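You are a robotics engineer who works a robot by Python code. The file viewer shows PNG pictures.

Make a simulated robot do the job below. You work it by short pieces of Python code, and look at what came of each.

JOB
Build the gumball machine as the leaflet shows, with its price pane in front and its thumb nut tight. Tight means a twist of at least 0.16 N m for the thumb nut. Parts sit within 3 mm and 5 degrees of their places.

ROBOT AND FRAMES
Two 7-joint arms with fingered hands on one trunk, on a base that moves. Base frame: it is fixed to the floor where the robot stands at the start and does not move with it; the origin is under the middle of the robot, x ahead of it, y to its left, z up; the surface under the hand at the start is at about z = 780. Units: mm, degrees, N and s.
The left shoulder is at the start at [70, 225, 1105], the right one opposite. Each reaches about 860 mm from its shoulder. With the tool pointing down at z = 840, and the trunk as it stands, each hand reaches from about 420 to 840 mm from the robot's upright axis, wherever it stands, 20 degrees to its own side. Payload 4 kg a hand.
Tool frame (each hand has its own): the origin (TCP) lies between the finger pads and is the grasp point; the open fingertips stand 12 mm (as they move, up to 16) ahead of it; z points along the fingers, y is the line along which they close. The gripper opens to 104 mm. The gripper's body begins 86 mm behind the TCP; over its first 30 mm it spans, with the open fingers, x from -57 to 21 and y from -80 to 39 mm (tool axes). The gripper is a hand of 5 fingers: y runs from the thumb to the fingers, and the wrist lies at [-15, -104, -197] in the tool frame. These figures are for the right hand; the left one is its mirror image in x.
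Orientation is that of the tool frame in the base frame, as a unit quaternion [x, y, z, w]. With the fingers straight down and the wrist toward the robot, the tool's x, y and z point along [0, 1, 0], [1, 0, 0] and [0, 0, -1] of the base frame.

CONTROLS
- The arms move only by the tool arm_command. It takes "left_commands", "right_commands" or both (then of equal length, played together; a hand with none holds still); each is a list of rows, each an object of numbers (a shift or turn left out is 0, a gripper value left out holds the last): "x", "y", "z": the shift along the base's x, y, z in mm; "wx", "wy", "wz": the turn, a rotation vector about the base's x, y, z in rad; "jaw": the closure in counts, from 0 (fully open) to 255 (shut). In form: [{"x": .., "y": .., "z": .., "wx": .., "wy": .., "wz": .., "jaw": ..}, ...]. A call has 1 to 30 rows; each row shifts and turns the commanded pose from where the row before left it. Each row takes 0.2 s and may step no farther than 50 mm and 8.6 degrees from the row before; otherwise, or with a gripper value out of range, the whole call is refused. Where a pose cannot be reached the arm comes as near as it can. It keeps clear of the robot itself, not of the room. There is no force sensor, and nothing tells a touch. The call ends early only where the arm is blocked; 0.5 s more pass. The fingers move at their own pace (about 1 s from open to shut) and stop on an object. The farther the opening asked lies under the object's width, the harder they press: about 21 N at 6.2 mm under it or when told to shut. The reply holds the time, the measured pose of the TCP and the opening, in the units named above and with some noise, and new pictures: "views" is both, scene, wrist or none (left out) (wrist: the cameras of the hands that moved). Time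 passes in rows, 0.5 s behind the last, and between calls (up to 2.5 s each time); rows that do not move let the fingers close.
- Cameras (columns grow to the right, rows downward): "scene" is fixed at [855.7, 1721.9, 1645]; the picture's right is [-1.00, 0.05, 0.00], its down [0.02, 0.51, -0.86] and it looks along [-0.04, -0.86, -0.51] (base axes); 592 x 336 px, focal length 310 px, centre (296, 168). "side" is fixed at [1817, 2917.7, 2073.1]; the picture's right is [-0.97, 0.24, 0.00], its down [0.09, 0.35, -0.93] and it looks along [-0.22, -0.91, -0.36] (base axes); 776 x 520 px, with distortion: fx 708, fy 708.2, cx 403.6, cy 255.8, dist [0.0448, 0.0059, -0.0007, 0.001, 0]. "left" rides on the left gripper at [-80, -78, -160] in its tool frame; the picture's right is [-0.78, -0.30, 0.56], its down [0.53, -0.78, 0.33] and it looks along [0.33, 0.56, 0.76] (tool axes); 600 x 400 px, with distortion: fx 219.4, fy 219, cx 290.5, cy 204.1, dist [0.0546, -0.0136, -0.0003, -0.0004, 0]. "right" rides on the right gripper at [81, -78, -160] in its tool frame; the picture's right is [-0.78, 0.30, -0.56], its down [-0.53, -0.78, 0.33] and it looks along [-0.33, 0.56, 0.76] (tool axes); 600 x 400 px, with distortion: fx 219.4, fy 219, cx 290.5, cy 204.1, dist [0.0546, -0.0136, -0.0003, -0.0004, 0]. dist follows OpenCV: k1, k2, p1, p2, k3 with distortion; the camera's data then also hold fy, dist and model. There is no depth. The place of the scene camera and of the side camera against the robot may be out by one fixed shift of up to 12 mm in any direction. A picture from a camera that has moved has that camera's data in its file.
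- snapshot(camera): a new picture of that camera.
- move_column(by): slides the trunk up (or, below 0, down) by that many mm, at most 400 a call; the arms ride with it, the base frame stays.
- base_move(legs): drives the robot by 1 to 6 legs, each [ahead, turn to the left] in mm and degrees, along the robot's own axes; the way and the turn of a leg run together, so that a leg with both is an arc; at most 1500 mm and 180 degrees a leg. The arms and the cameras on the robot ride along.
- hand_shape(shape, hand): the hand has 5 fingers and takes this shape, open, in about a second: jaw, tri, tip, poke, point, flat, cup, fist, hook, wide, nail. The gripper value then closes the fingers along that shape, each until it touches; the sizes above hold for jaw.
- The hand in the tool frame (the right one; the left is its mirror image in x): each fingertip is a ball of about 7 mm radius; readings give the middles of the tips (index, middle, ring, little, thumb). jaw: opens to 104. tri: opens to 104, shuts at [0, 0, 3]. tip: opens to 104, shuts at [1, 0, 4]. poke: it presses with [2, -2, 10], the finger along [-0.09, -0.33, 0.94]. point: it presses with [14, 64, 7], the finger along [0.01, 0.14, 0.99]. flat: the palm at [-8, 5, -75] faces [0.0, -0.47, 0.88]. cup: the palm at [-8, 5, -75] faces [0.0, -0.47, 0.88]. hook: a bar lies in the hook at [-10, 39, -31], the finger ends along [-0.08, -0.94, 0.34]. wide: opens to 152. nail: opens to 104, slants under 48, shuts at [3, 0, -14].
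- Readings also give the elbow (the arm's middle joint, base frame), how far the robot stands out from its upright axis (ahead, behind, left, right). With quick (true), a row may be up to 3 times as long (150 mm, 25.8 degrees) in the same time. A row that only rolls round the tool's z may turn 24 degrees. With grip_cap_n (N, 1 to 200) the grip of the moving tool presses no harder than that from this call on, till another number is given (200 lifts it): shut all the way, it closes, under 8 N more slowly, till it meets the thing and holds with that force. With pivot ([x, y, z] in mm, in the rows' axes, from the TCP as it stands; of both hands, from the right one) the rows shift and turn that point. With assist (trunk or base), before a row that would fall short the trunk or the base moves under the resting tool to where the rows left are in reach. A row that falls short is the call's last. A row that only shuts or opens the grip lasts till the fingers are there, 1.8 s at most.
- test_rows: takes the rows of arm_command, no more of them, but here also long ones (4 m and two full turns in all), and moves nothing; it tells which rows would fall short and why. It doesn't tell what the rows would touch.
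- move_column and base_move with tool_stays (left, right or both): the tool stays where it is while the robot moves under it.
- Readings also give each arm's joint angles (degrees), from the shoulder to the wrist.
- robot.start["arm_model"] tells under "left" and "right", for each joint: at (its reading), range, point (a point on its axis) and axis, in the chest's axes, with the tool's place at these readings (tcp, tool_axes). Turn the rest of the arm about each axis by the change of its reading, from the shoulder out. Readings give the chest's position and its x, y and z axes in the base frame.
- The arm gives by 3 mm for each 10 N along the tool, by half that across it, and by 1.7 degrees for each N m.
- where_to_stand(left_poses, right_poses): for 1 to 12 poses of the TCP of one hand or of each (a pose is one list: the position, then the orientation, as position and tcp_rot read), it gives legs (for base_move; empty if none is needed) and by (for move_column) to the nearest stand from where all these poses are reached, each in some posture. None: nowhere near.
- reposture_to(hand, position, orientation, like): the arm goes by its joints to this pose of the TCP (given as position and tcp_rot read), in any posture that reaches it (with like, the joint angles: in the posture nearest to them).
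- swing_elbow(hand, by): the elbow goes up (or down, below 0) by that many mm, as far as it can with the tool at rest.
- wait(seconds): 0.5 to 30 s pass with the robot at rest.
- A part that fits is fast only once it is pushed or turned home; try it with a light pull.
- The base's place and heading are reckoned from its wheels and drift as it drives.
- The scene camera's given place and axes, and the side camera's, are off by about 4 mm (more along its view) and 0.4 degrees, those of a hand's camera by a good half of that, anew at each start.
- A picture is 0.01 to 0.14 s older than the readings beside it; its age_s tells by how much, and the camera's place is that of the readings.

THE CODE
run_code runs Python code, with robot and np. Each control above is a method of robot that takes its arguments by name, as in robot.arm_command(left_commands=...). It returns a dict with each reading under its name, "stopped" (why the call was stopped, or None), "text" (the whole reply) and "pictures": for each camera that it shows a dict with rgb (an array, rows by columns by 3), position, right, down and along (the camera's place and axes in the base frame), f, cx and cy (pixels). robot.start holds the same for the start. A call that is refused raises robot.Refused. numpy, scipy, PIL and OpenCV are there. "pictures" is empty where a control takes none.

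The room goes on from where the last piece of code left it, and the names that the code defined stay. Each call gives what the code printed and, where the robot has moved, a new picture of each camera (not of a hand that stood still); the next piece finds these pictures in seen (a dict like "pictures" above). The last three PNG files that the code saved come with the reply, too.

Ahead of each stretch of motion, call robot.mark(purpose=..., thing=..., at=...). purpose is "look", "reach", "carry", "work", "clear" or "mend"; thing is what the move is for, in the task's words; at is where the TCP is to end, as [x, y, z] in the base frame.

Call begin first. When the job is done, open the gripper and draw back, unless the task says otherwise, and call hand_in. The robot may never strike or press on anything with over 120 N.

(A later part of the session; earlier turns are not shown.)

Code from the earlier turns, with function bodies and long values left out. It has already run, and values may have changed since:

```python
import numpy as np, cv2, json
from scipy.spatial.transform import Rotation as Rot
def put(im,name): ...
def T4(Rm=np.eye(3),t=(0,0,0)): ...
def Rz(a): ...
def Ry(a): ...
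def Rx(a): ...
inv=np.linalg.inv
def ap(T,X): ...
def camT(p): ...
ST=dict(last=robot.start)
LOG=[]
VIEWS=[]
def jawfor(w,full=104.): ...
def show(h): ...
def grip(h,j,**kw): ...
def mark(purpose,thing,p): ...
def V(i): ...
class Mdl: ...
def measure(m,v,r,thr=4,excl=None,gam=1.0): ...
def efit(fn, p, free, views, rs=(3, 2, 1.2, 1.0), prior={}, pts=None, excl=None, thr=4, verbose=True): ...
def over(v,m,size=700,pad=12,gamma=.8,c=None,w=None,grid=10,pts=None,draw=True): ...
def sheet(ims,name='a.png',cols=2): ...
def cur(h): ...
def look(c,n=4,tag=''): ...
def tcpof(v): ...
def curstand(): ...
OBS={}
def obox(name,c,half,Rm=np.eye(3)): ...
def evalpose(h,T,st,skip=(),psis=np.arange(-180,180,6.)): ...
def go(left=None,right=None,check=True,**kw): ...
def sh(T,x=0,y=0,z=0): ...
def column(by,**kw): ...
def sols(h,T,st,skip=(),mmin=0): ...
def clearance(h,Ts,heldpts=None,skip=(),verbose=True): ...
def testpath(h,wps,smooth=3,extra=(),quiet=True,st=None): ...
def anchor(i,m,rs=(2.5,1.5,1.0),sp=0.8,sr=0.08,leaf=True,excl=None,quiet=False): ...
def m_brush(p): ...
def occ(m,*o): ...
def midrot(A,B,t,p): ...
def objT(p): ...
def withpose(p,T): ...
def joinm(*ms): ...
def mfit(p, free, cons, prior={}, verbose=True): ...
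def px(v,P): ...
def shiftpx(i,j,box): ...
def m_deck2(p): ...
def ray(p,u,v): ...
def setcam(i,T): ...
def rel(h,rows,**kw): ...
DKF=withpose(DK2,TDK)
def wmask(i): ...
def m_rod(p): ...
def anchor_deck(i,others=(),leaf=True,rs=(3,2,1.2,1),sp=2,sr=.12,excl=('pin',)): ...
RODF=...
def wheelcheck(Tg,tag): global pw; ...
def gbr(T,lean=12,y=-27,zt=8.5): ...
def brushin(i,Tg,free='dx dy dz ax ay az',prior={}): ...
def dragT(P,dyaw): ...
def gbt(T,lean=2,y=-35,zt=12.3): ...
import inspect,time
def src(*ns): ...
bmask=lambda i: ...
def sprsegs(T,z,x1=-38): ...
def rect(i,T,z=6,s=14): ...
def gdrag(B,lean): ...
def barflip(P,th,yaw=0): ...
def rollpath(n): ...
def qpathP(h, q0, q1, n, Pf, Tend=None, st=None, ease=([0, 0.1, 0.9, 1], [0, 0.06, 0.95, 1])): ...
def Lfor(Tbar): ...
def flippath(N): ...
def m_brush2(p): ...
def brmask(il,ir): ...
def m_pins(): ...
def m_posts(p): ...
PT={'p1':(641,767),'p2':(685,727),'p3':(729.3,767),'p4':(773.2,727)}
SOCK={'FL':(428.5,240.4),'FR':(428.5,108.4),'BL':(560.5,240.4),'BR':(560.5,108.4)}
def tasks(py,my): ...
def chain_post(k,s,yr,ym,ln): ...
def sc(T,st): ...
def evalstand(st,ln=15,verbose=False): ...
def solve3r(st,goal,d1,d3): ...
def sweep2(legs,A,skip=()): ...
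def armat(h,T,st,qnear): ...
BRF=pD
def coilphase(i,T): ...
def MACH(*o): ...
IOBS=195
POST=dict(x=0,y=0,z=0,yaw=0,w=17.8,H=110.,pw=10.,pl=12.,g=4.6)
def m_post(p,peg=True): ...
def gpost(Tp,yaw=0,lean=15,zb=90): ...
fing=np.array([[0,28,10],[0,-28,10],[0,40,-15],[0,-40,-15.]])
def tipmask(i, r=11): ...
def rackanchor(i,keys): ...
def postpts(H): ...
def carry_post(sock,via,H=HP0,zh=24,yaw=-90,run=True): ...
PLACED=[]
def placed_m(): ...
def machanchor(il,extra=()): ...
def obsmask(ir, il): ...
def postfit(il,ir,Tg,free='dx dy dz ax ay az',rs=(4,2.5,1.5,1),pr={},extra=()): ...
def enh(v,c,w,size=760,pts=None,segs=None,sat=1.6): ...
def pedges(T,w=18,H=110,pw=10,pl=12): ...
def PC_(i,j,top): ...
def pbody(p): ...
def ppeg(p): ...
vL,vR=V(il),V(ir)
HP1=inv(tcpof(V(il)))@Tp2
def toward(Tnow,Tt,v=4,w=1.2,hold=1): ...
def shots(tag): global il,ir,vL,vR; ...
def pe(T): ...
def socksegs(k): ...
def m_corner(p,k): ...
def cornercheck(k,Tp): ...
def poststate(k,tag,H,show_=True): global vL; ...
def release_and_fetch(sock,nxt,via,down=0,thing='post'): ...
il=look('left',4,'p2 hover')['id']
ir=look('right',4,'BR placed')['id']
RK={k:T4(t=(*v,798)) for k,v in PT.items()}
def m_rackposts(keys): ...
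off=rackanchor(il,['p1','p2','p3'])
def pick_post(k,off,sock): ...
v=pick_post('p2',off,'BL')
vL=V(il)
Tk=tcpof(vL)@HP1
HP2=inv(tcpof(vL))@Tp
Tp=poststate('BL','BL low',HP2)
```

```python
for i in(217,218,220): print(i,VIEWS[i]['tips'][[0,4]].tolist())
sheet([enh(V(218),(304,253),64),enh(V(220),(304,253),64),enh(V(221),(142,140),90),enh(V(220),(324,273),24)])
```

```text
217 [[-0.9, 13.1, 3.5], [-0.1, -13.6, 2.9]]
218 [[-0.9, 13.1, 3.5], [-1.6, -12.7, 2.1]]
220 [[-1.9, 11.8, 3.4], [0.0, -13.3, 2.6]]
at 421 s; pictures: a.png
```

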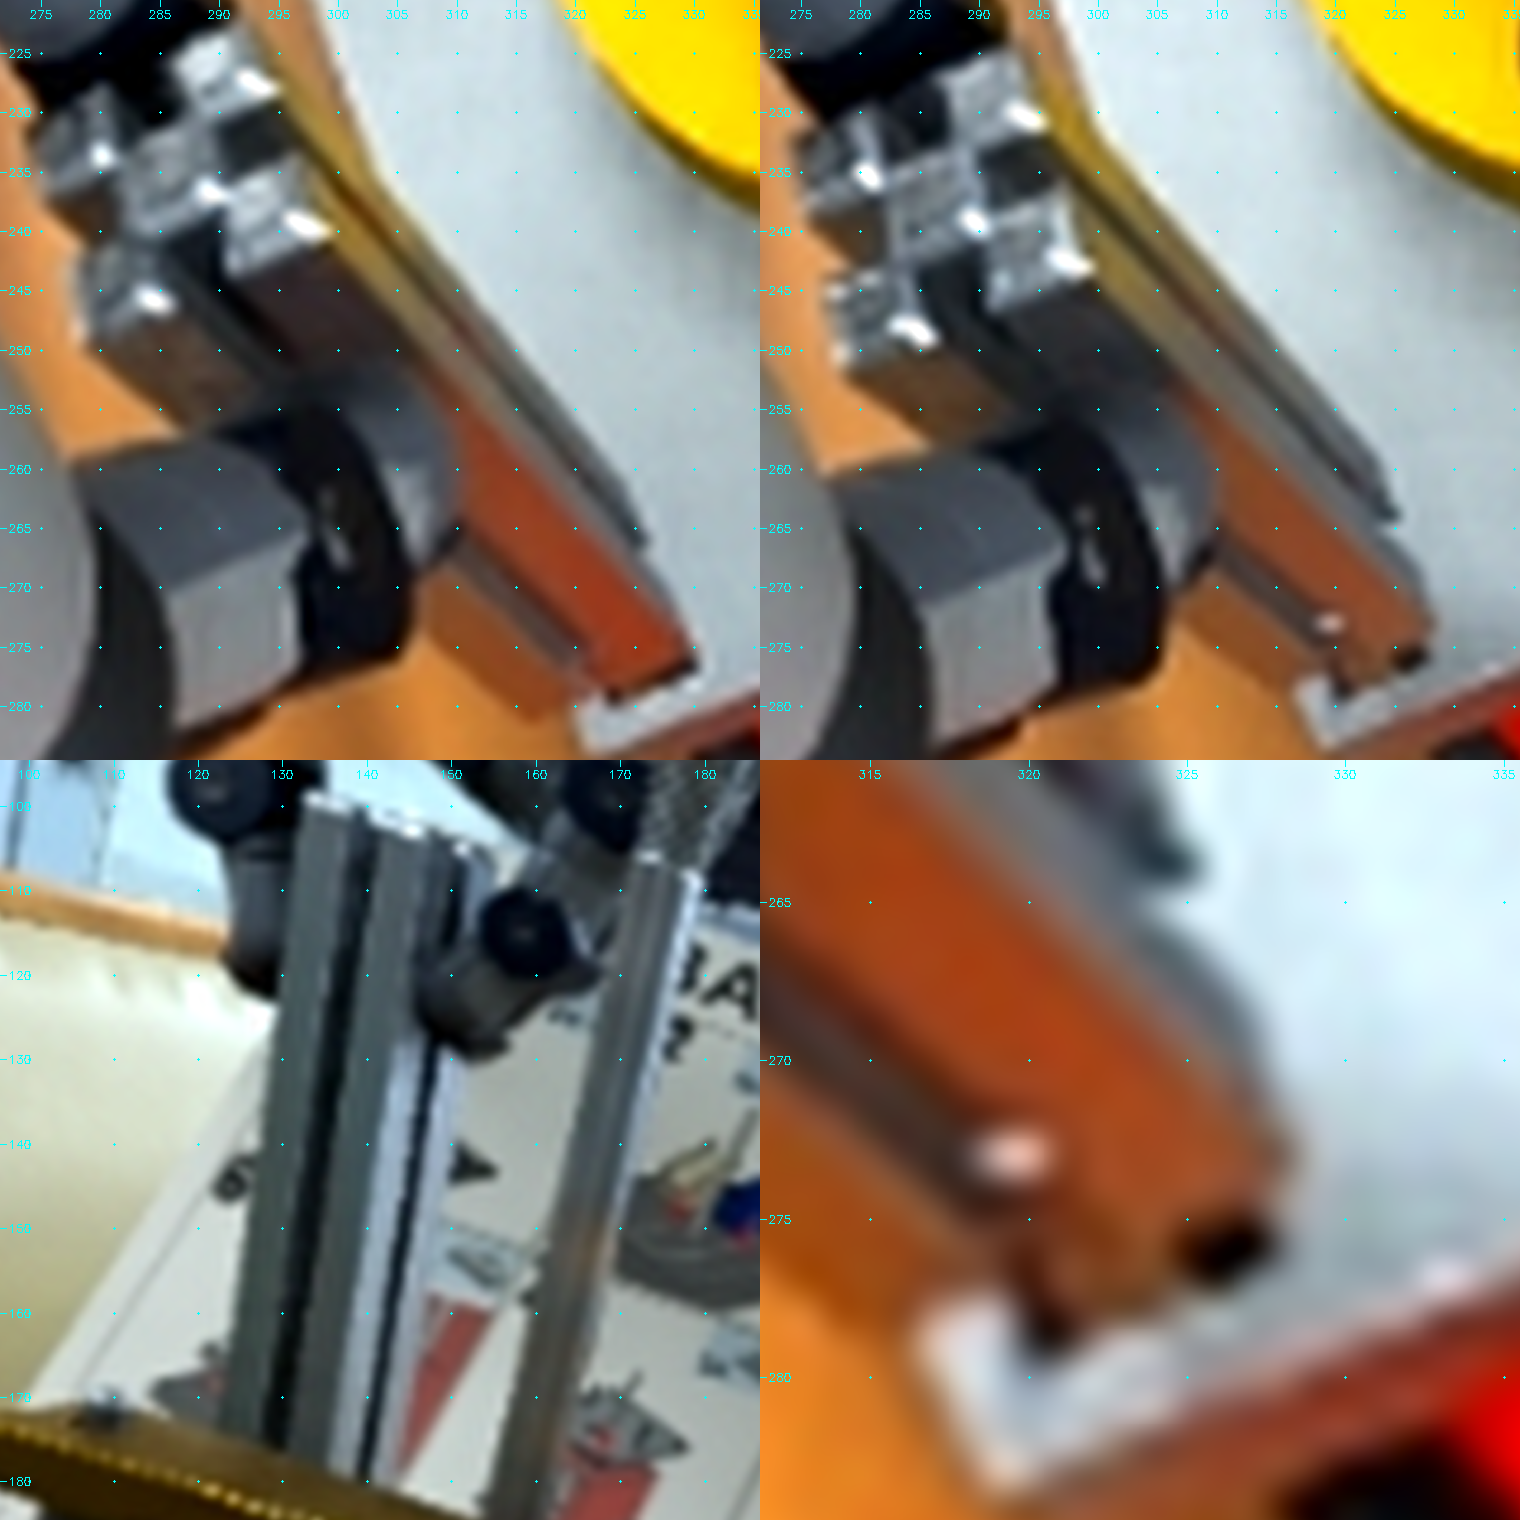

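```python
def m_postx(p):
    # outline plus the five squares of the top face
    m=Mdl();m.T=objT(p);a=p['w']/2;H=p['H'];g=2.3
    m.box(-a,a,-a,a,0,H,2,14,bottom=True,tag='post');b=p['pw']/2;m.box(-b,b,-b,b,-p['pl'],0,3,3,bottom=True,tag='peg')
    for i in(-1,1):
        for j in(-1,1):
            m.seg((i*g,j*(g+1.2),H+.01),(i*g,j*a,H+.01),2,tag='top');m.seg((i*(g+1.2),j*g,H+.01),(i*a,j*g,H+.01),2,tag='top')
    return m.fin()
def escore(m,v,r=.6):
    idx,q,n,w=measure(m,v,r);return w.sum()
def postfit2(il,ir,Tk,zp=88,rng=(-4,-2,0,2,4),rng2=(-2,0,2),verbose=True):
    obsmask(ir,il);oc=[*MACH(),m_rod(RODF),m_deck2(DKF),*placed_m()];fn=lambda p:occ(m_postx(p),*oc);vs=[V(il),V(ir)];out=[]
    for a in rng:
        for b in rng2:
            T=Tk@T4(t=(0,0,zp))@T4(Ry(a)@Rx(b))@T4(t=(0,0,-zp))
            p=efit(fn,withpose(POST,T),'dx dy dz ax ay az',vs,rs=(2,1),prior=dict(az=1,dz=1),verbose=False,excl={ir:['top']})
            m=fn(p);out.append((sum(escore(m,v) for v in vs),objT(p)))
    out.sort(key=lambda o:-o[0]);T=out[0][1]
    if verbose:
        for s,T_ in out[:3]: print('  %.0f'%s,ap(T_,[0,0,-12]).round(1),Rot.from_matrix(T_[:3,:3]).as_euler('ZYX',degrees=True))
    return T
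iprev=il;t0=time.time()
shots('BL low again');print(shiftpx(iprev,il,(274,224,300,252)),shiftpx(iprev,il,(312,258,330,274)))
Tk=cur('left')@HP2;machanchor(il,[m_post(withpose(POST,Tk))]);vL=V(il)
Tp=postfit2(il,ir,tcpof(vL)@HP2);cornercheck('BL',Tp);print(time.time()-t0)
sheet([enh(vL,(304,253),64,segs=pe(Tp)+socksegs('BL')),enh(vR,px(vR,ap(Tp,[0,0,55])),90,segs=pe(Tp))])
```

```text
view 222 left BL low again
view 223 right BL low again obs
[0.0, 0.0, 0.0] [0.0, 0.0, 0.0]
anchor 222 n [42, 72] 85 shift W [0.62, 0.99, 0.6] rot [0.15, 0.19, -0.11] med 0.06
true-read [-0.2  0.8  0.5]
  57 [557.9 239.1 926.6] [-84.2  -2.3  -0.7]
  55 [559.2 238.5 923.8] [-93.8  -1.9  -0.4]
  54 [557.9 241.8 923.7] [-93.7   0.3  -1.6]
dx=-0.02(30.00) dy=0.44(0.10)
   n/medres: [(222, 14, 0.05)]
7.250488042831421
at 421 s; pictures: a.png
```

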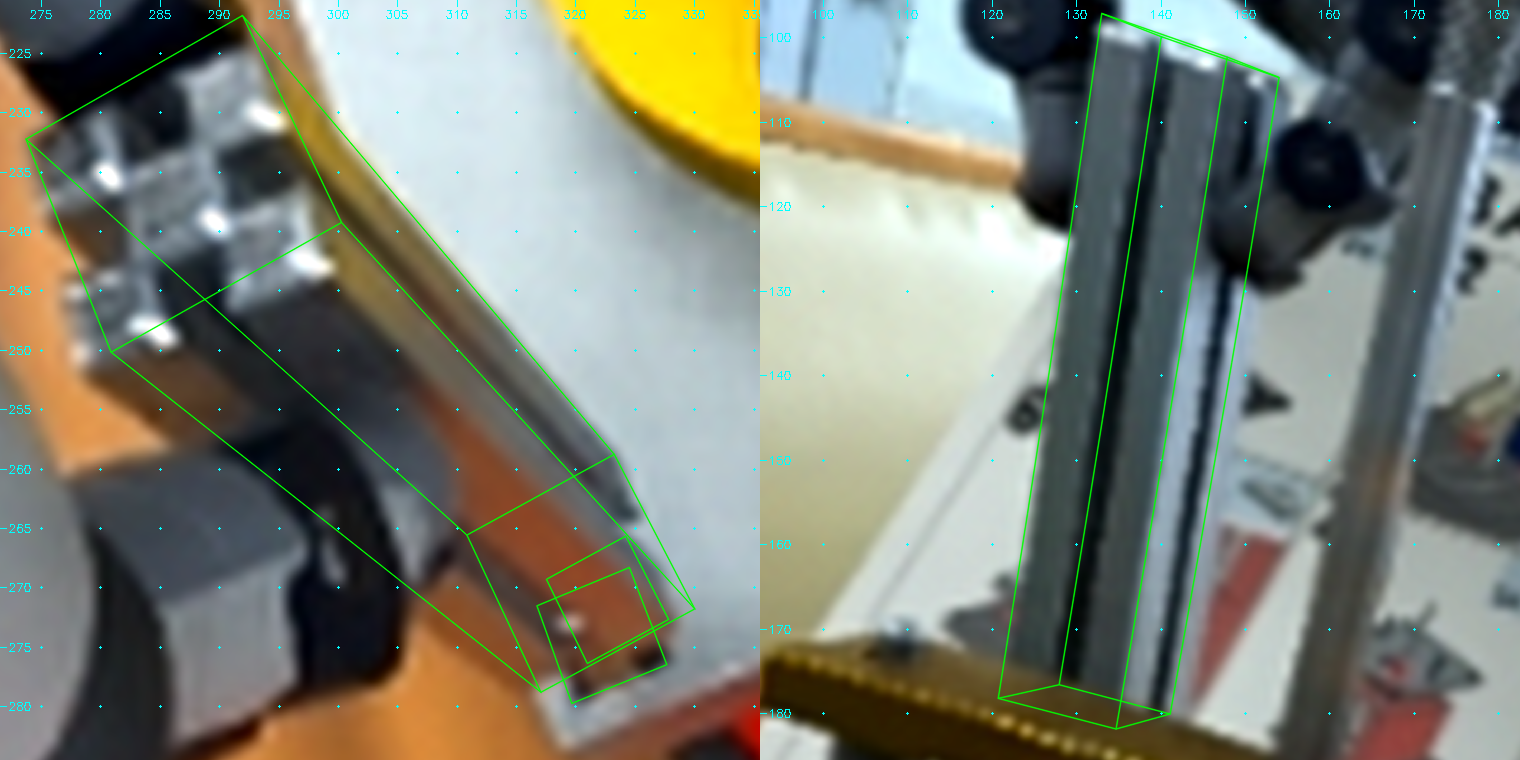

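```python
def PE_(i,j): return lambda p:[[i*p['w']/2,j*p['w']/2,0],[i*p['w']/2,j*p['w']/2,p['H']]]
def handfit(Tk,top,bot,obs,extra=()):
    # top: near, thumb-far, finger-near, core ; bot: near, thumb-far, finger-near (None to skip); obs: list of outline points
    c=[]
    for f,uv,s in zip((PC_(-1,-1,1),PC_(-1,1,1),PC_(1,-1,1),lambda p:[[0,0,p['H']]]),top,(.5,.5,.7,.4)):
        if uv: c.append((vL,'pt',f,[uv],s))
    for f,uv,s in zip((PC_(-1,-1,0),PC_(-1,1,0),PC_(1,-1,0)),bot,(.35,.6,.6)):
        if uv: c.append((vL,'pt',f,[uv],s))
    if obs: c.append((vR,'hull',pbody,obs,.35))
    p=mfit(withpose(POST,Tk),'dx dy dz ax ay az',c+list(extra));T=objT(p)
    print('post',T[:3,3],'ypr',Rot.from_matrix(T[:3,:3]).as_euler('ZYX',degrees=True),'tip',ap(T,[0,0,-12]));return T
put(np.hstack([enh(vR,(137,160),44),enh(vR,(143,112),44)]),'b.png')
Tp=handfit(tcpof(vL)@HP2,[(299.7,243.2),(278.5,251.8),(292.6,224.3),(286.2,237.2)],[(328.5,273.3),(315,278.5),(323.3,259.5)],[(129.3,125),(123,170),(151.3,133),(144,176),(135,99.7),(145,102.3),(152,105)])
sheet([enh(vL,(304,253),64,segs=pe(Tp)+socksegs('BL')),enh(vR,px(vR,ap(Tp,[0,0,55])),90,segs=pe(Tp))])
```

```text
dx=0.12(0.36) dy=-3.00(0.31) dz=1.27(0.35) ax=-3.38(0.21) ay=-0.09(0.24) az=-1.73(1.28)
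  res [-1.7, -0.3, 0.4, -1.0, 0.6, -0.2, -0.5, 0.6, -0.7, -0.4, -0.5, -0.4, -0.1, -0.3, 0.4, -0.2, -2.9, -1.3, 0.7, -1.2, -0.7]
post [559.6 238.5 936.8] ypr [-91.7  -3.1  -0.2] tip [559.5 237.9 924.8]
at 421 s; pictures: b.png, a.png
```

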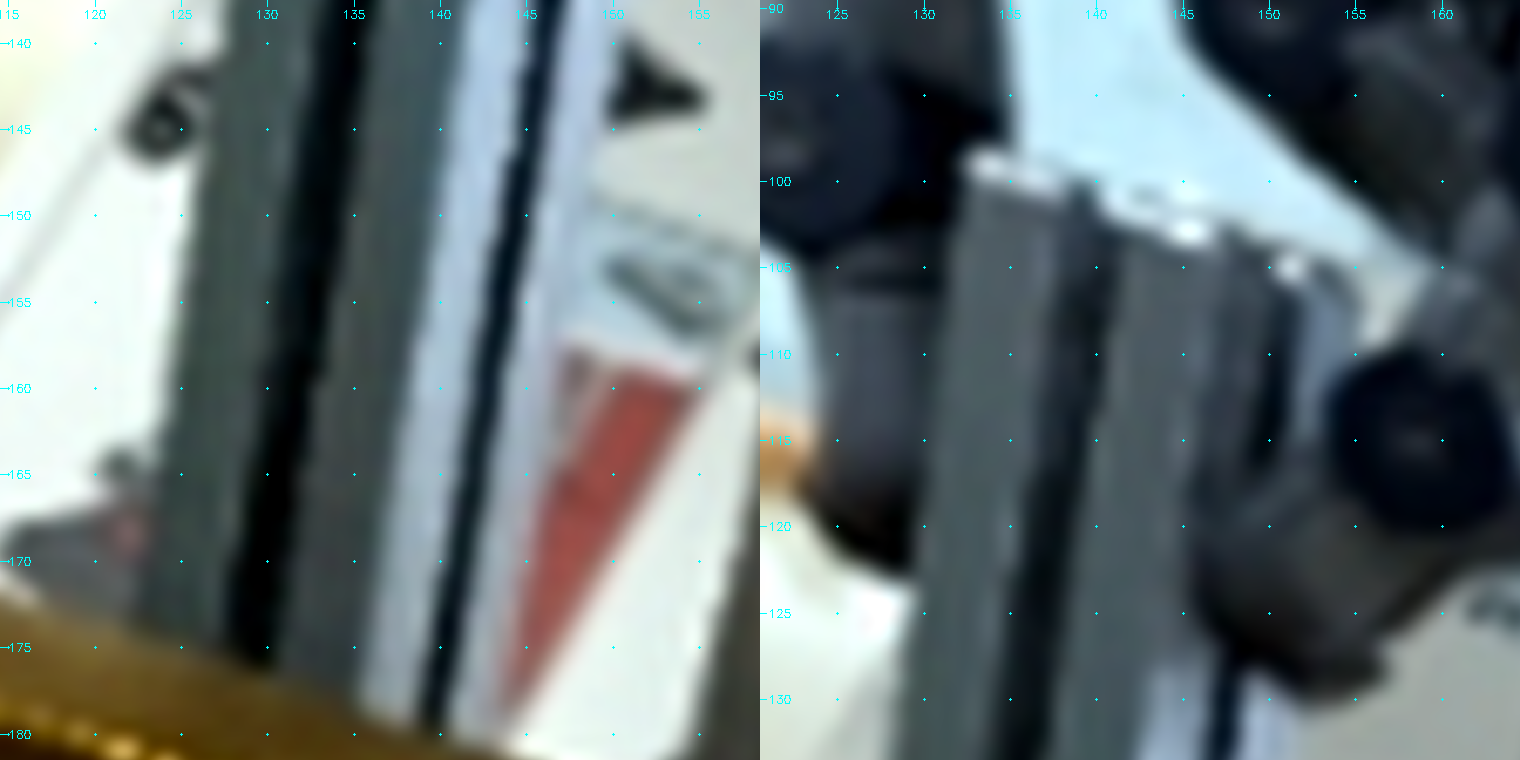

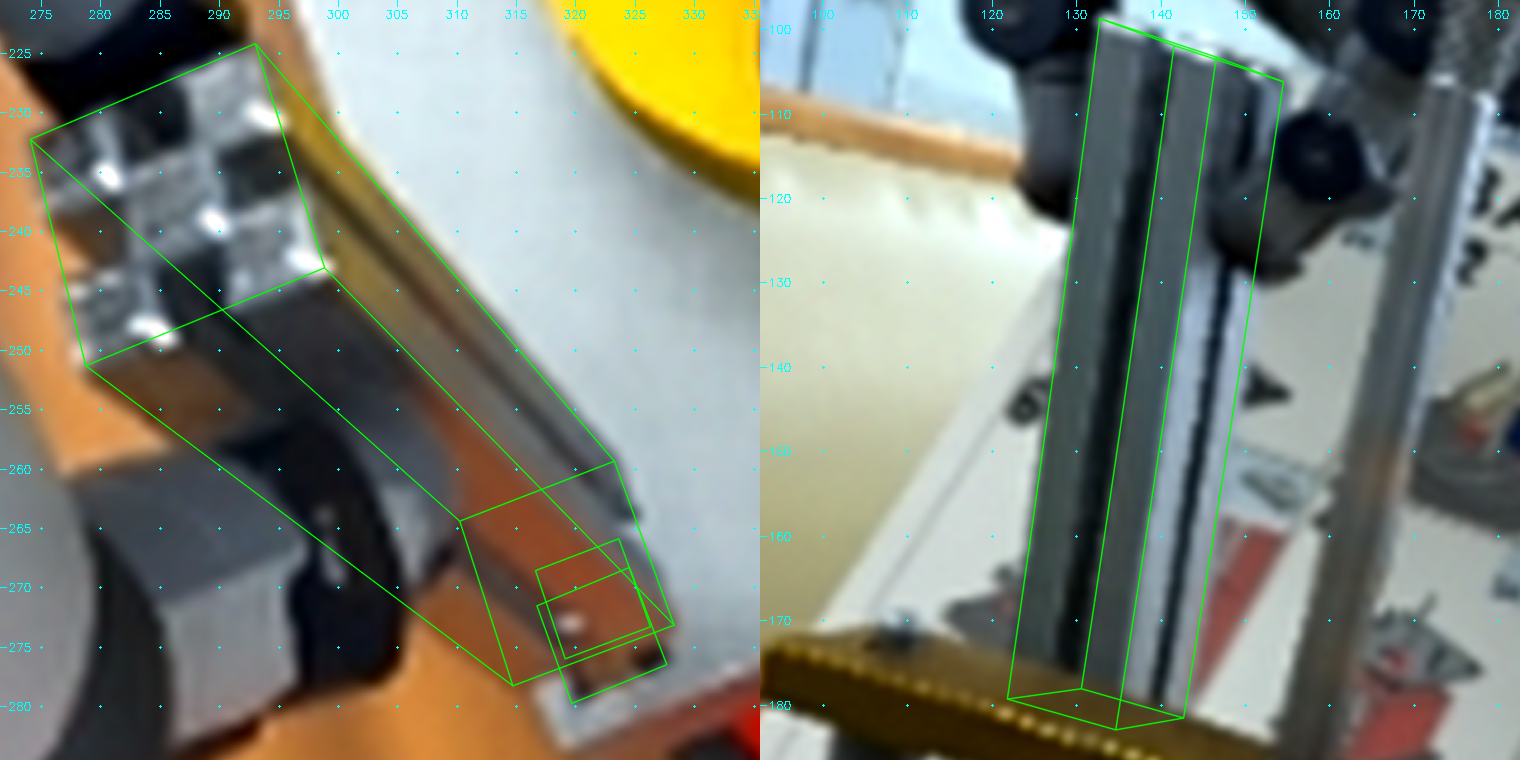

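```python
HP3=inv(tcpof(vL))@Tp;IREF=il
toward(Tp,T4(Rz(-90),(560.5,240.7,921+12+2.2)),v=2,w=1)
def quickstate(k,tag,H,iref):
    global vL
    shots(tag);machanchor(il,[m_post(withpose(POST,cur('left')@H))]);vL=V(il);T=tcpof(vL)@H
    c=cornercheck(k,T)
    print('in hand top',shiftpx(iref,il,(276,226,298,250)),'low',shiftpx(iref,il,(310,254,322,268)),'ypr',Rot.from_matrix(T[:3,:3]).as_euler('ZYX',degrees=True),'tip - socket',ap(T,[0,0,-12])-[*SOCK[k],921])
    sheet([enh(vL,(304,253),64,segs=pe(T)+socksegs(k)),enh(vR,px(vR,ap(T,[0,0,50 if k=='BL' else 20])),90 if k=='BL' else 70,segs=pe(T)+socksegs(k))]);return T
Tp=quickstate('BL','BL low2',HP3,IREF)
```

```text
left W [ 561.9  239.  1024. ] ypr [-87.7   1.2 -14.3] w 12.8 q [-66.2, 146.6, 35.0, 96.5, -13.4, 20.6, 127.1] elbow [ 553.9  579.2 1407. ]
   err [-0.4 -0.2  1.7] [-0.4 -0.2 -0.2] rows 7
view 224 left BL low2
view 225 right BL low2 obs
anchor 224 n [41, 74] 88 shift W [1.53, 0.97, 0.53] rot [0.13, 0.19, -0.05] med 0.05
true-read [0.8 0.8 0.4]
dx=-0.22(0.72) dy=0.41(0.10)
   n/medres: [(224, 16, 0.07)]
in hand top [0.21, -0.31, -1.56] low [0.13, -0.5, -0.25] ypr [-90.2  -0.4   0.2] tip - socket [ 0.9 -0.5  3.8]
at 423 s; pictures: scene, side, a.png
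```

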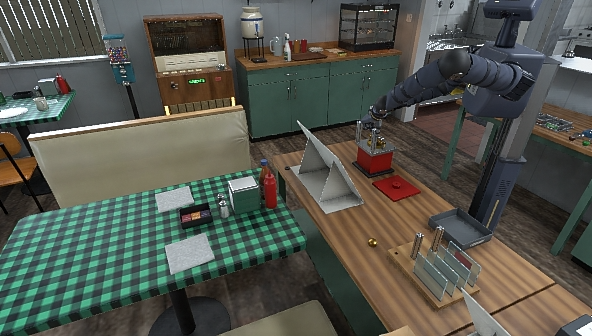

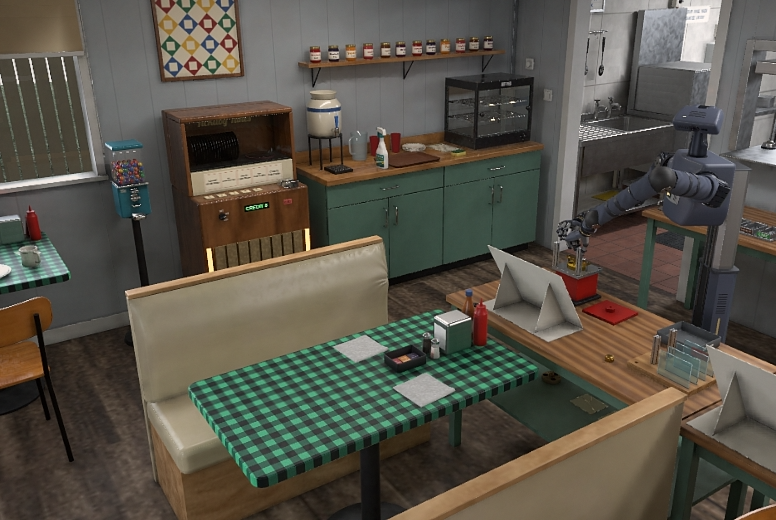

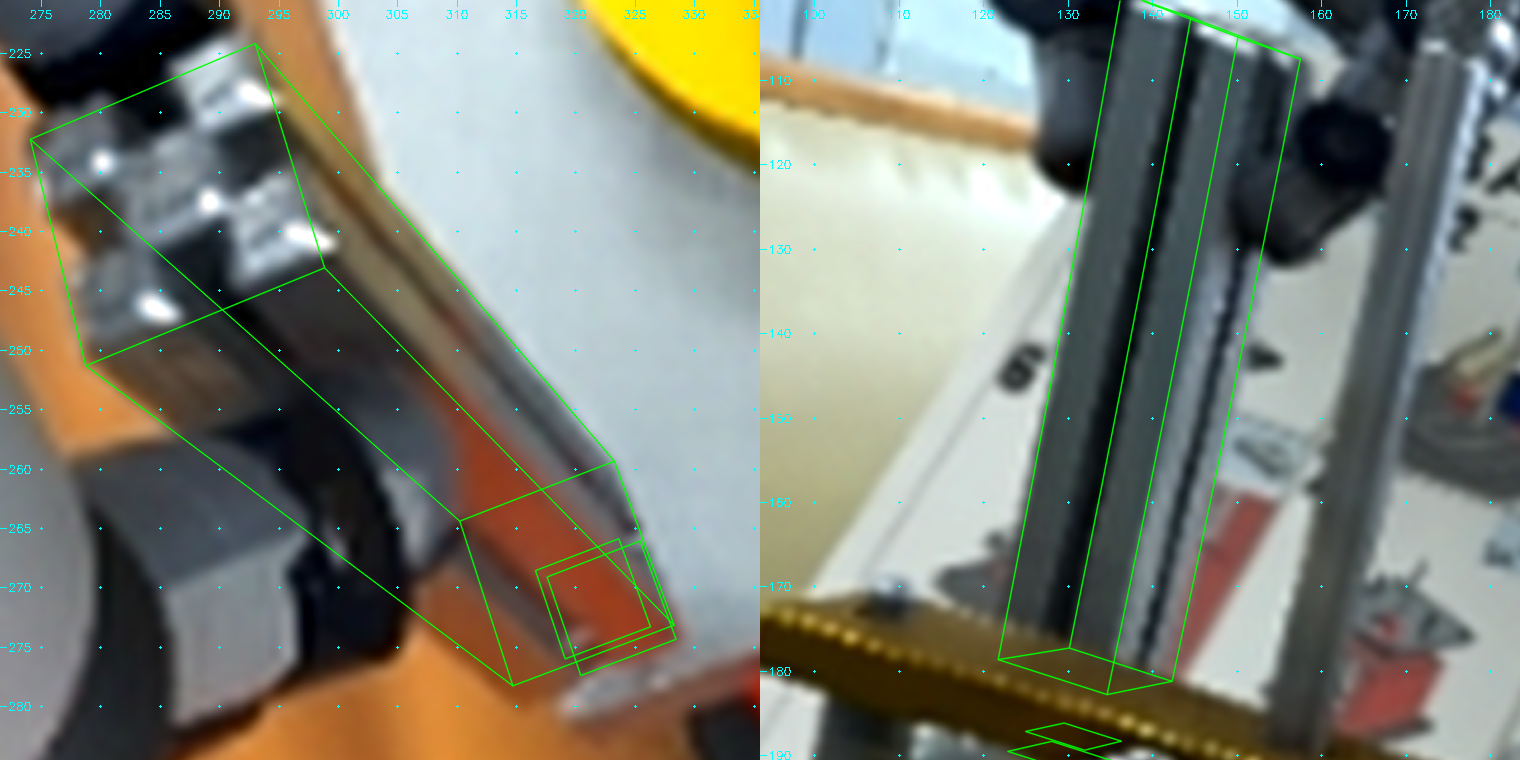

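```python
print(VIEWS[il]['tips'][[0,4]].tolist())
sheet([enh(vL,(304,253),64),enh(vL,(322,271),26),enh(vR,(140,160),44),enh(vR,(146,114),44)])
```

```text
[[-1.0, 13.2, 4.2], [-1.8, -14.0, 2.8]]
at 423 s; pictures: a.png
```

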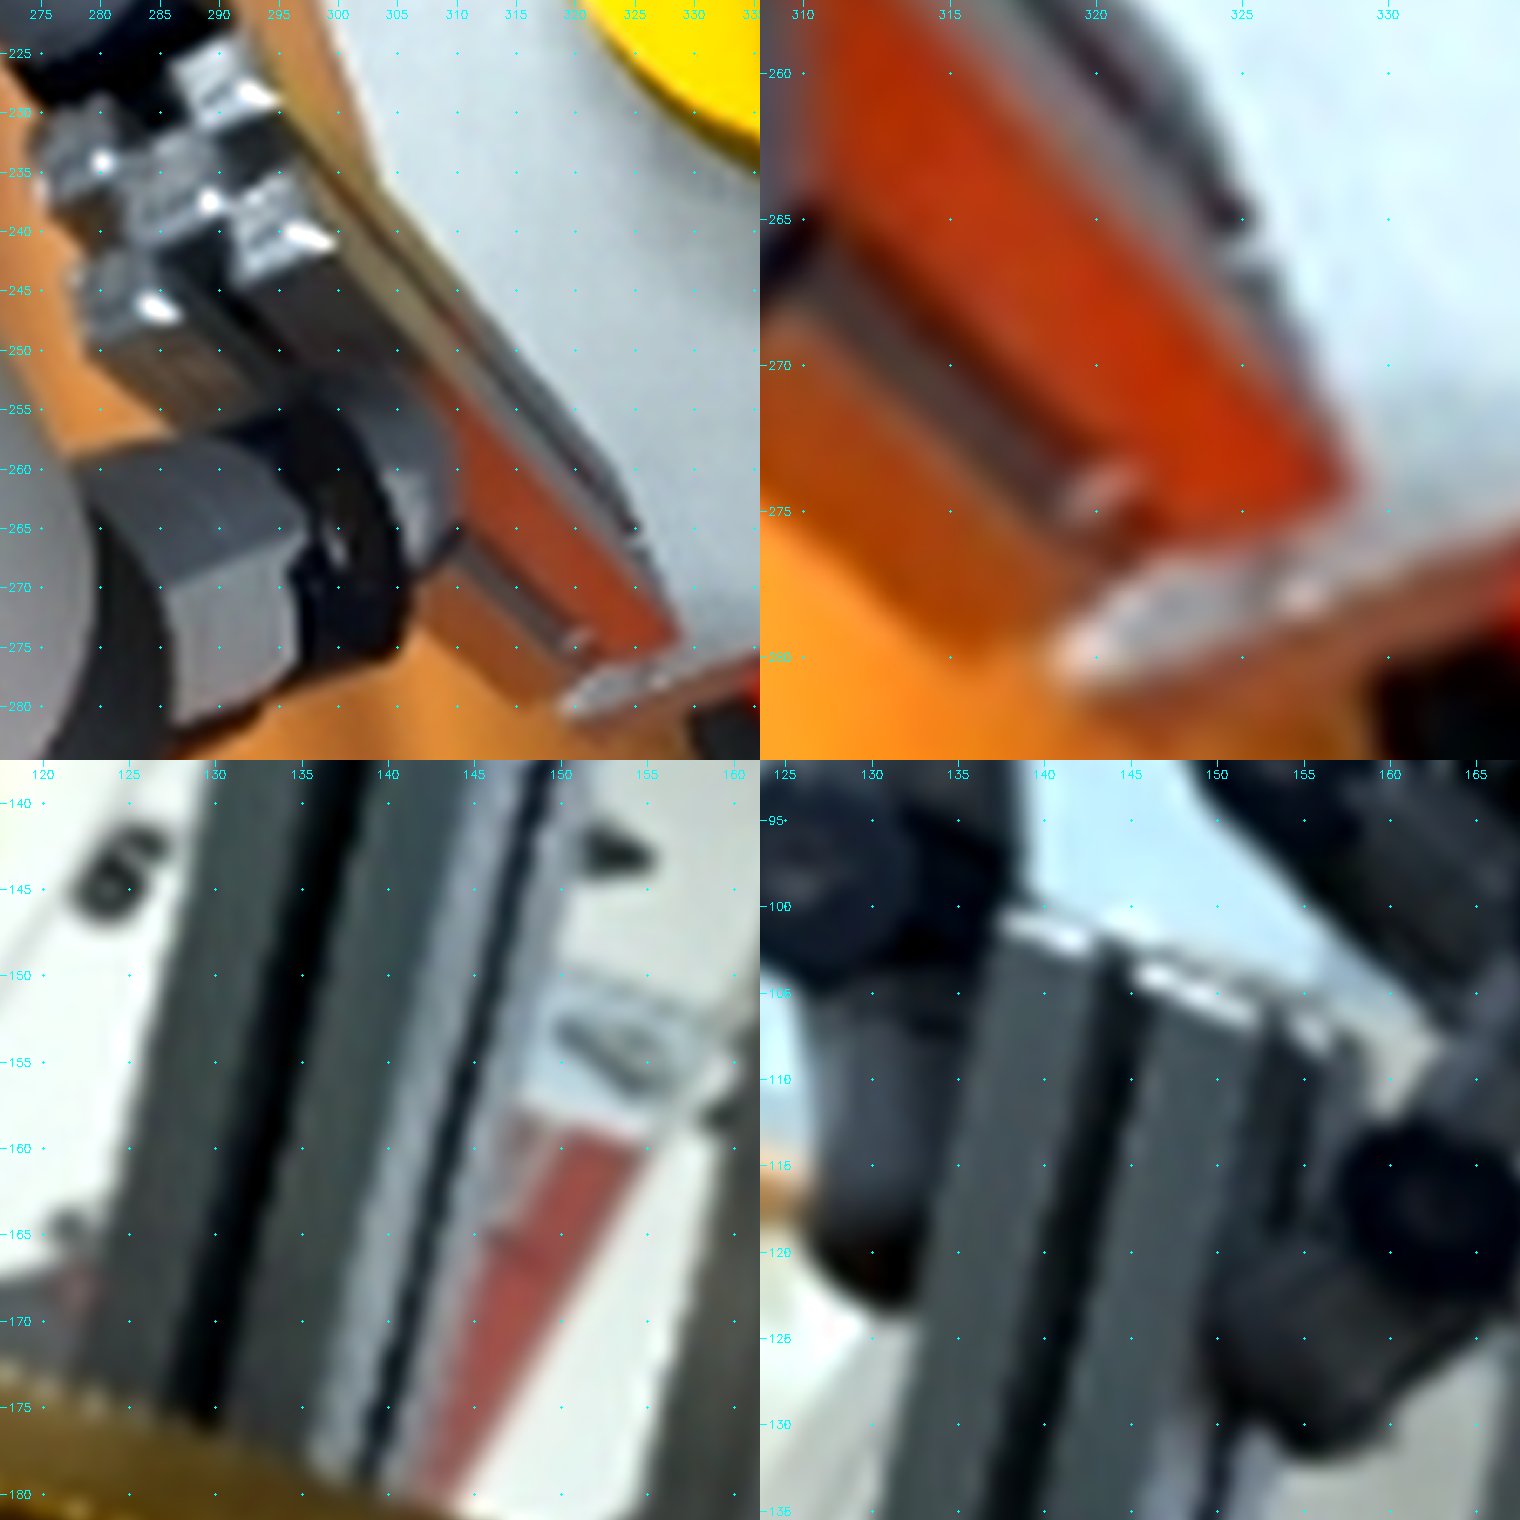

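```python
def obsfix(ir,box=(20,232,200,330)):
    setcam(ir,camT(V(IOBS)));s,dx,dy=shiftpx(IOBS,ir,box)
    c=np.array([(box[0]+box[2])/2,(box[1]+box[3])/2]);o,r0=ray(V(ir),*c);o,r1=ray(V(ir),*(c+[dx,dy]))
    ax=np.cross(r1,r0);T=camT(V(ir));T[:3,:3]=Rot.from_rotvec(ax).as_matrix()@T[:3,:3];setcam(ir,T);return s,dx,dy
def shots(tag):
    global il,ir,vL,vR
    il=look('left',4,tag)['id'];ir=look('right',4,tag+' obs')['id'];print('obs sway',obsfix(ir));vL,vR=V(il),V(ir)
print(obsfix(ir));vR=V(ir)
Tp=handfit(tcpof(vL)@HP3,[(299.8,241.2),(279,250),(291.3,222.6),(285.8,235.8)],[(329.1,274.5),(315.3,280.2),(323.5,260.5)],[(132.4,126),(128,145),(124.2,160),(150.8,143),(146.6,160),(142.6,177),(141,100.6),(150,103.8)])
sheet([enh(vL,(304,253),64,segs=pe(Tp)+socksegs('BL')),enh(vR,px(vR,ap(Tp,[0,0,55])),90,segs=pe(Tp))])
```

```text
(0.04, 0.5, -0.19)
dx=0.11(0.39) dy=1.77(0.33) dz=0.36(0.36) ax=1.54(0.24) ay=-0.24(0.26) az=1.85(1.33)
  res [-2.2, -0.6, -0.4, -0.5, 1.7, 0.1, -0.0, 0.2, -1.0, -0.7, -0.1, -0.6, -0.3, 0.2, 1.0, 0.1, -1.6, -1.6, -1.0, -1.0, -0.4, -0.9]
post [561.5 241.8 937.1] ypr [-88.3   1.2   0.5] tip [561.6 242.  925.1]
at 423 s; pictures: a.png
```

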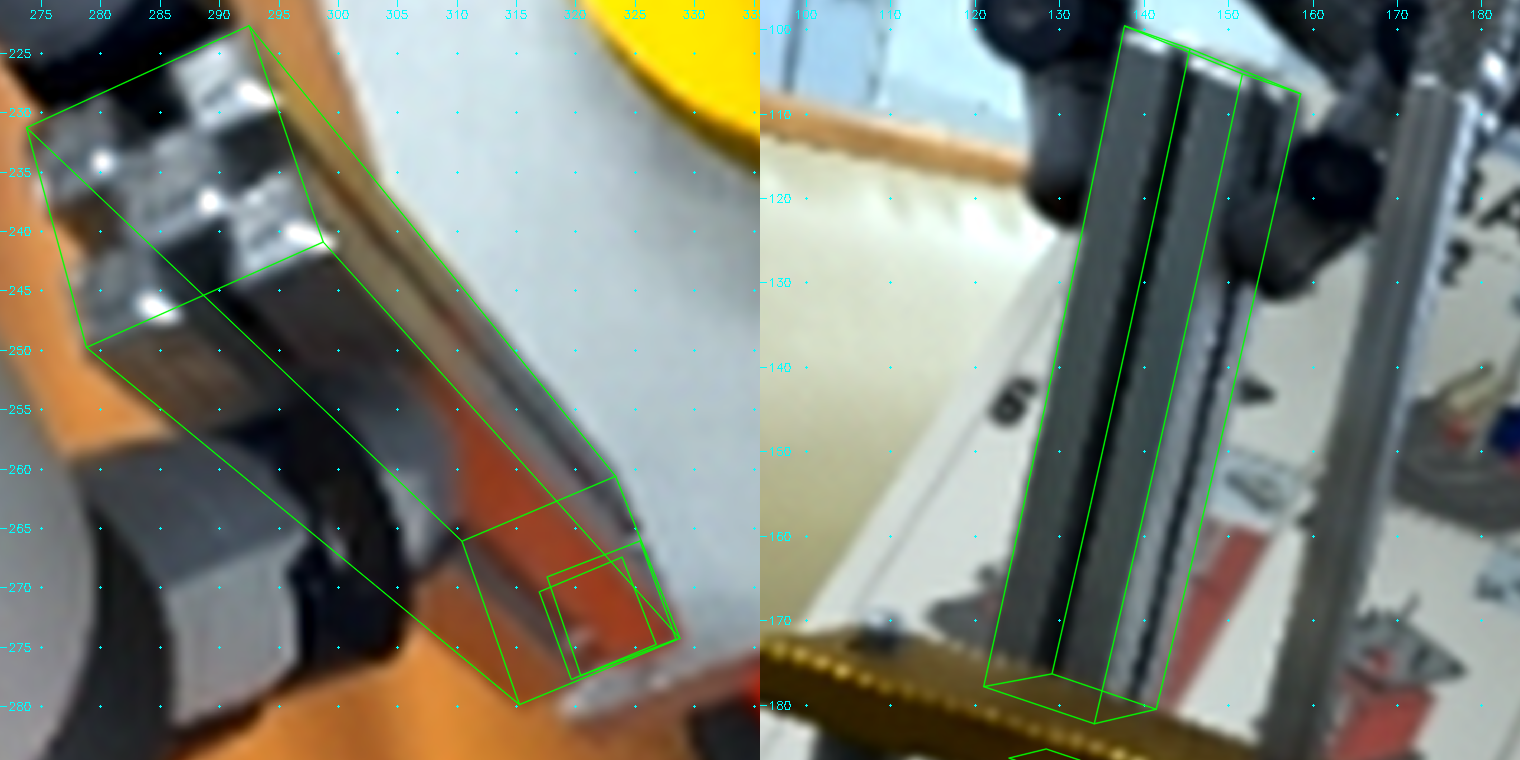

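```python
HP4=inv(tcpof(vL))@Tp;IREF=il
rel('left',[(-.6,-.6,-1),(-.6,-.6,-1.2),(0,0,0)])
Tp=quickstate('BL','BL low3',HP4,IREF)
```

```text
left W [ 561.8  238.9 1024.1] ypr [-87.7   1.2 -14.3] w 12.8 q [-66.2, 146.6, 35.0, 96.5, -13.4, 20.6, 127.1] elbow [ 553.9  579.2 1407. ]
view 226 left BL low3
view 227 right BL low3 obs
obs sway (0.05, 0.38, -0.38)
anchor 226 n [42, 74] 91 shift W [1.37, 0.98, 0.49] rot [0.13, 0.18, -0.04] med 0.05
true-read [0.6 0.8 0.4]
dx=0.05(0.42) dy=0.41(0.10)
   n/medres: [(226, 15, 0.04)]
in hand top [0.01, 0.0, 0.0] low [0.0, -0.06, -0.06] ypr [-88.4   1.2   0.5] tip - socket [0.9 1.5 4.2]
at 423 s; pictures: scene, side, a.png
```

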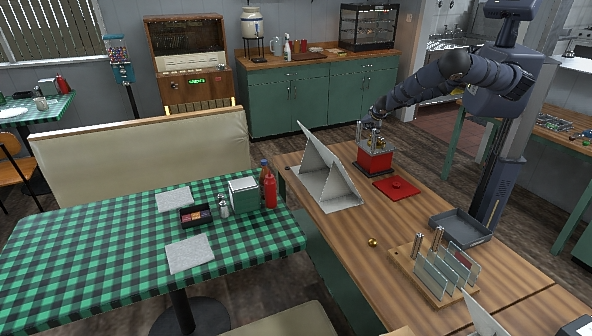

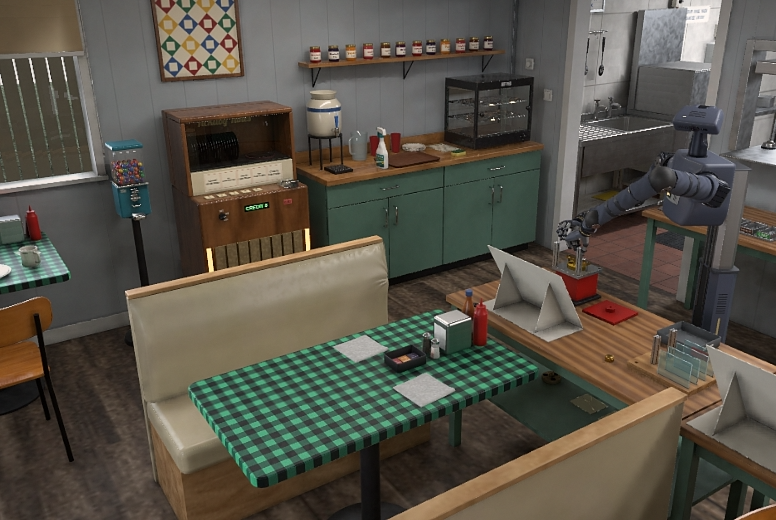

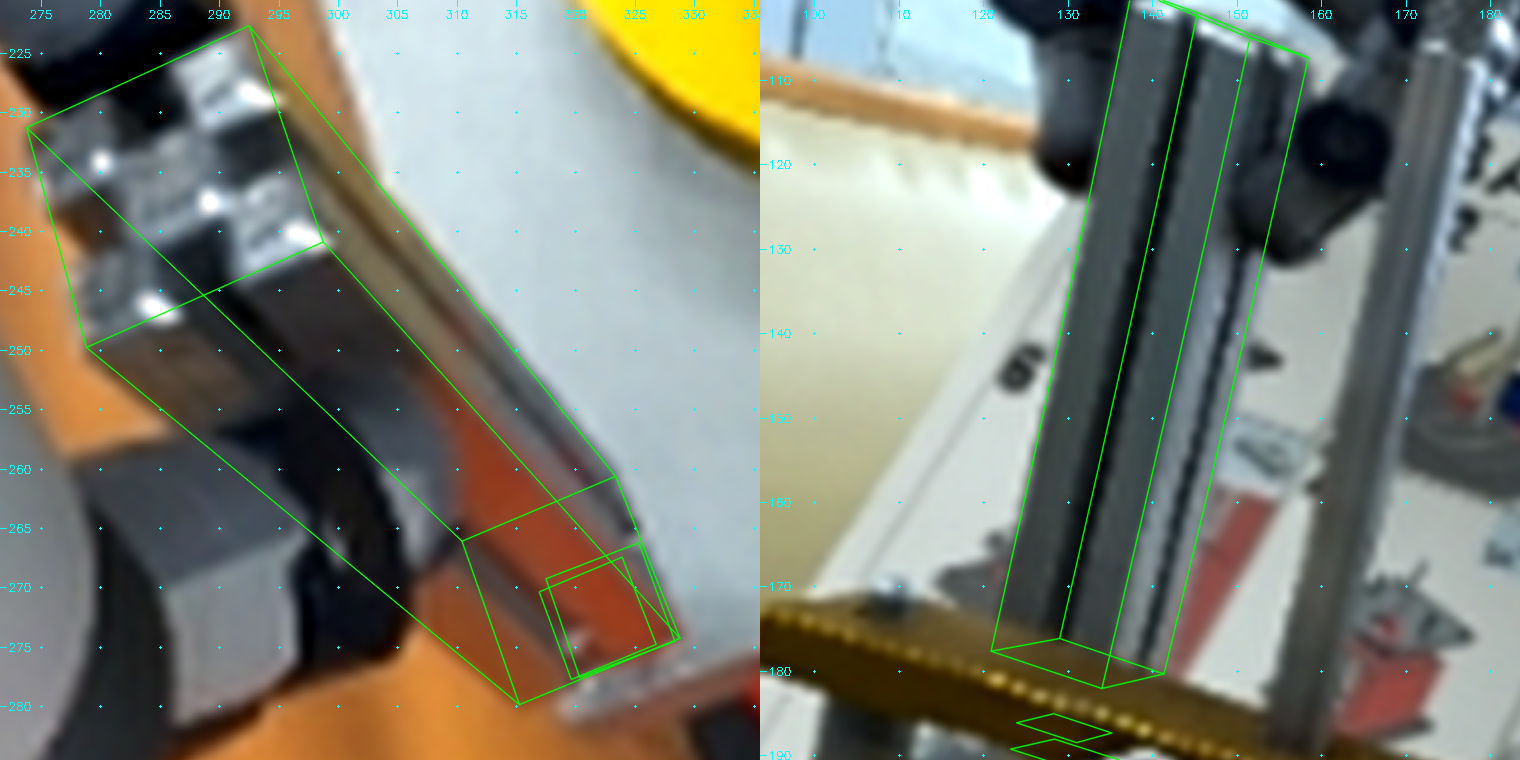

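```python
print(LOG[-1]['text'][:900]);print(LOG[-2]['text'][:400])
print(robot.test_rows(left_commands=[dict(z=-3)]*5)['text'][:500])
sols('left',cur('left'),list(curstand()),mmin=5)
```

```text
time_s: 423.0
left_position: [459.4, 413.4, 1021.9]
left_tcp_rot: [0.974, 0.19, -0.121, 0.034]
left_gripper_width: 12.8
left_shape: tip
left_fingertips: [[-1.0, 13.2, 4.2], [8.3, -2.2, -59.1], [24.8, -4.2, -65.4], [36.9, -6.3, -70.4], [-0.9, -13.4, 3.5]]
left_joint angles: [-66.2, 146.6, 35.0, 96.5, -13.4, 20.6, 127.1]
left_elbow: [337.5, 730.9, 1407.0]
left hand out of reach, approached as far as the arm can: row 1 (row 1: joint 1, 2 at its end (1 is at the shoulder); short by 3.0 mm and 0.0 degrees)
right_position: [390.4, 155.2, 979.2]
right_tcp_rot: [0.502, 0.757, 0.41, 0.08]
right_gripper_width: 30.4
right_shape: tri
right_fingertips: [[8.0, 20.9, 4.5], [-9.6, 22.7, 3.9], [-25.0, -6.5, -54.8], [-35.8, -8.0, -62.0], [-1.0, -23.1, 3.1]]
right_joint angles: [6.8, 48.8, -31.8, 102.8, -36.1, 14.7, 96.0]
right_elbow: [-75.3, -57.9, 1088.2]
left joints allow a turn about the tool's z of: [
time_s: 422.8
left_position: [459.5, 413.5, 1021.8]
left_tcp_rot: [0.974, 0.19, -0.121, 0.034]
left_gripper_width: 12.8
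left_shape: tip
left_fingertips: [[-1.0, 13.2, 4.2], [8.3, -2.2, -59.1], [24.8, -4.2, -65.4], [36.9, -6.3, -70.4], [-1.8, -14.0, 2.8]]
left_joint angles: [-66.2, 146.6, 35.0, 96.5, -13.4, 20.6, 127.1]
left_elbow: [337.5, 730.9, 1407.0]
right_position: [390.5, 155.3, 979.2]
right_
left hand would fall short: row 2, 4 (row 2: joint 1, 2 at its end (1 is at the shoulder); short by 4.0 mm and 0.0 degrees; another posture of the arm reaches the last pose; with assist the robot looks for a place from which the rows are in reach)
left fingertips at the last pose, as now bent (base frame): [[462.0, 401.0, 1005.0], [478.0, 425.0, 1063.0], [494.0, 434.0, 1066.0], [505.0, 441.0, 1068.0], [452.0, 425.0, 1005.0]]
  ps 0..126 best 66 s=47 [53, 43, -56, 97, 85, -64, -9] hand 75
  ps 0..42 best 18 s=14 [32, 14, -11, 97, -125, 99, 158] hand 75
  ps 102..126 best 120 s=16 [106, 41, -131, 97, -44, 26, 151] hand 75
at 423 s; pictures: scene, side
```

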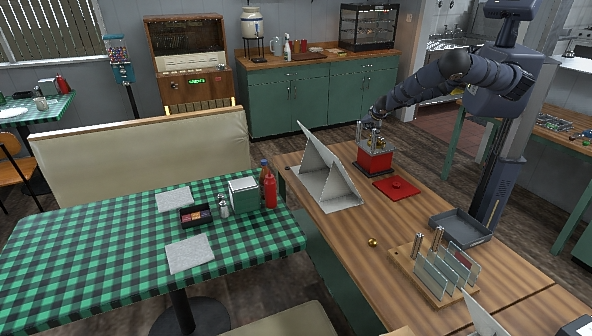

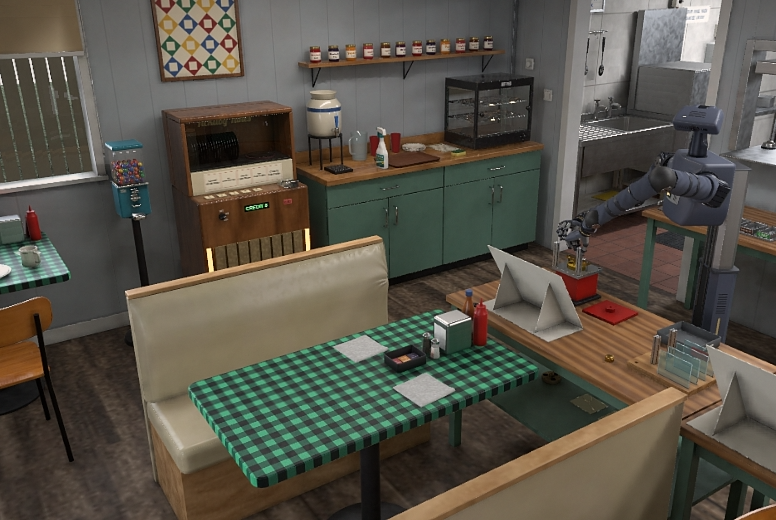

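```python
st=list(curstand());Tc=cur('left')
for dzt in(0,-40,-80,-120):
    for dzh in(0,-16):
        e=evalpose('left',sh(Tc,z=dzh),st[:3]+[st[3]+dzt],psis=np.arange(100,170,1.));k=(e['Q'][:,0]<0)&(e['Q'][:,5]>0)
        if k.any():
            i=np.where(k)[0][e['m'][k].argmax()];print(dzt,dzh,'best m %.1f'%e['m'][i],e['ps'][i],e['Q'][i].round().tolist(),e['E'][i].round())
        else: print(dzt,dzh,'none')
```

```text
0 0 best m 0.1 134.0 [-66.0, 147.0, 35.0, 97.0, -12.0, 20.0, 126.0] [ 554.  579. 1408.]
0 -16 best m -1.3 136.0 [-67.0, 148.0, 33.0, 96.0, -6.0, 19.0, 120.0] [ 555.  570. 1403.]
-40 0 best m 3.4 129.0 [-63.0, 144.0, 39.0, 98.0, -25.0, 25.0, 140.0] [ 549.  600. 1380.]
-40 -16 best m 2.2 131.0 [-64.0, 145.0, 37.0, 98.0, -21.0, 23.0, 135.0] [ 551.  592. 1376.]
-80 0 best m 5.9 124.0 [-60.0, 141.0, 44.0, 99.0, -33.0, 30.0, 149.0] [ 545.  618. 1347.]
-80 -16 best m 5.0 126.0 [-61.0, 142.0, 42.0, 99.0, -30.0, 28.0, 146.0] [ 547.  611. 1344.]
-120 0 best m 8.4 120.0 [-58.0, 139.0, 48.0, 99.0, -37.0, 36.0, 155.0] [ 540.  631. 1314.]
-120 -16 best m 7.4 122.0 [-58.0, 140.0, 46.0, 99.0, -35.0, 33.0, 153.0] [ 541.  625. 1313.]
at 423 s; pictures: none, as the robot has not moved
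```

```python
mark('mend','post',sh(cur('left'),z=6))
rel('left',[(0,0,3),(0,0,3)])
column(-70,tool_stays='both');show('left');show('right')
def reobs(tag='obs'):
    global IOBS
    i=look('right',6,tag)['id'];oc=placed_m()
    anchor(i,[occ(m_deck2(DKF),m_rod(RODF),*MACH(),*oc),occ(m_rod(dict(RODF,z0=962)),m_brush(BRF),*oc),occ(m_brush(BRF),m_rod(RODF),*oc)],rs=(3,2,1.2,1),sp=2,sr=.15,leaf=True,excl=['pin','hole','big','top']);IOBS=i
reobs()
Tp=quickstate('BL','BL again',HP4,IREF)
print(robot.test_rows(left_commands=[dict(z=-3)]*9)['text'][:200])
```

```text
left W [ 561.4  238.9 1028.6] ypr [-87.7   1.1 -14.3] w 12.8 q [-65.3, 146.7, 34.7, 97.0, -13.2, 20.8, 127.4] elbow [ 553.7  580.8 1412.1]
column [  58.6  427.1  -32.9 1241.9] [-734.0, 206.0]
left W [ 561.2  239.  1029.8] ypr [-87.7   1.1 -14.3] w 14.3 q [-55.3, 146.5, 33.3, 99.4, -13.3, 26.1, 133.0] elbow [ 533.3  591.4 1388. ]
right W [410.9  17.5 979.2] ypr [10.7 47.2 16.8] w 30.4 q [15.3, 59.0, -38.4, 112.0, -34.7, 6.8, 105.5] elbow [-102.6  -68.8 1071.3]
view 228 right obs
anchor 228 n [61, 45, 74] 245 shift W [0.53, 1.47, 1.46] rot [-0.23, 0.17, 0.06] med 0.02
view 229 left BL again
view 230 right BL again obs
obs sway (0.0, 0.0, 0.0)
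anchor 229 n [43, 73] 91 shift W [0.97, 1.48, 1.22] rot [0.16, 0.19, -0.07] med 0.05
true-read [0.2 1.2 1.2]
dx=-0.17(0.43) dy=0.41(0.10)
   n/medres: [(229, 15, 0.07)]
in hand top [0.08, 0.25, 1.25] low [0.04, 0.56, 0.0] ypr [-88.4   1.2   0.5] tip - socket [-0.2  2.  10.7]
every row is in reach
left fingertips at the last pose, as now bent (base frame): [[462.0, 402.0, 999.0], [478.0, 425.0, 1057.0], [494.0, 434.0, 1059.0], [505.0, 440.0, 1061.0], [452.0, 426.0, 999.0]]
at 425 s; pictures: scene, left, side, a.png
```

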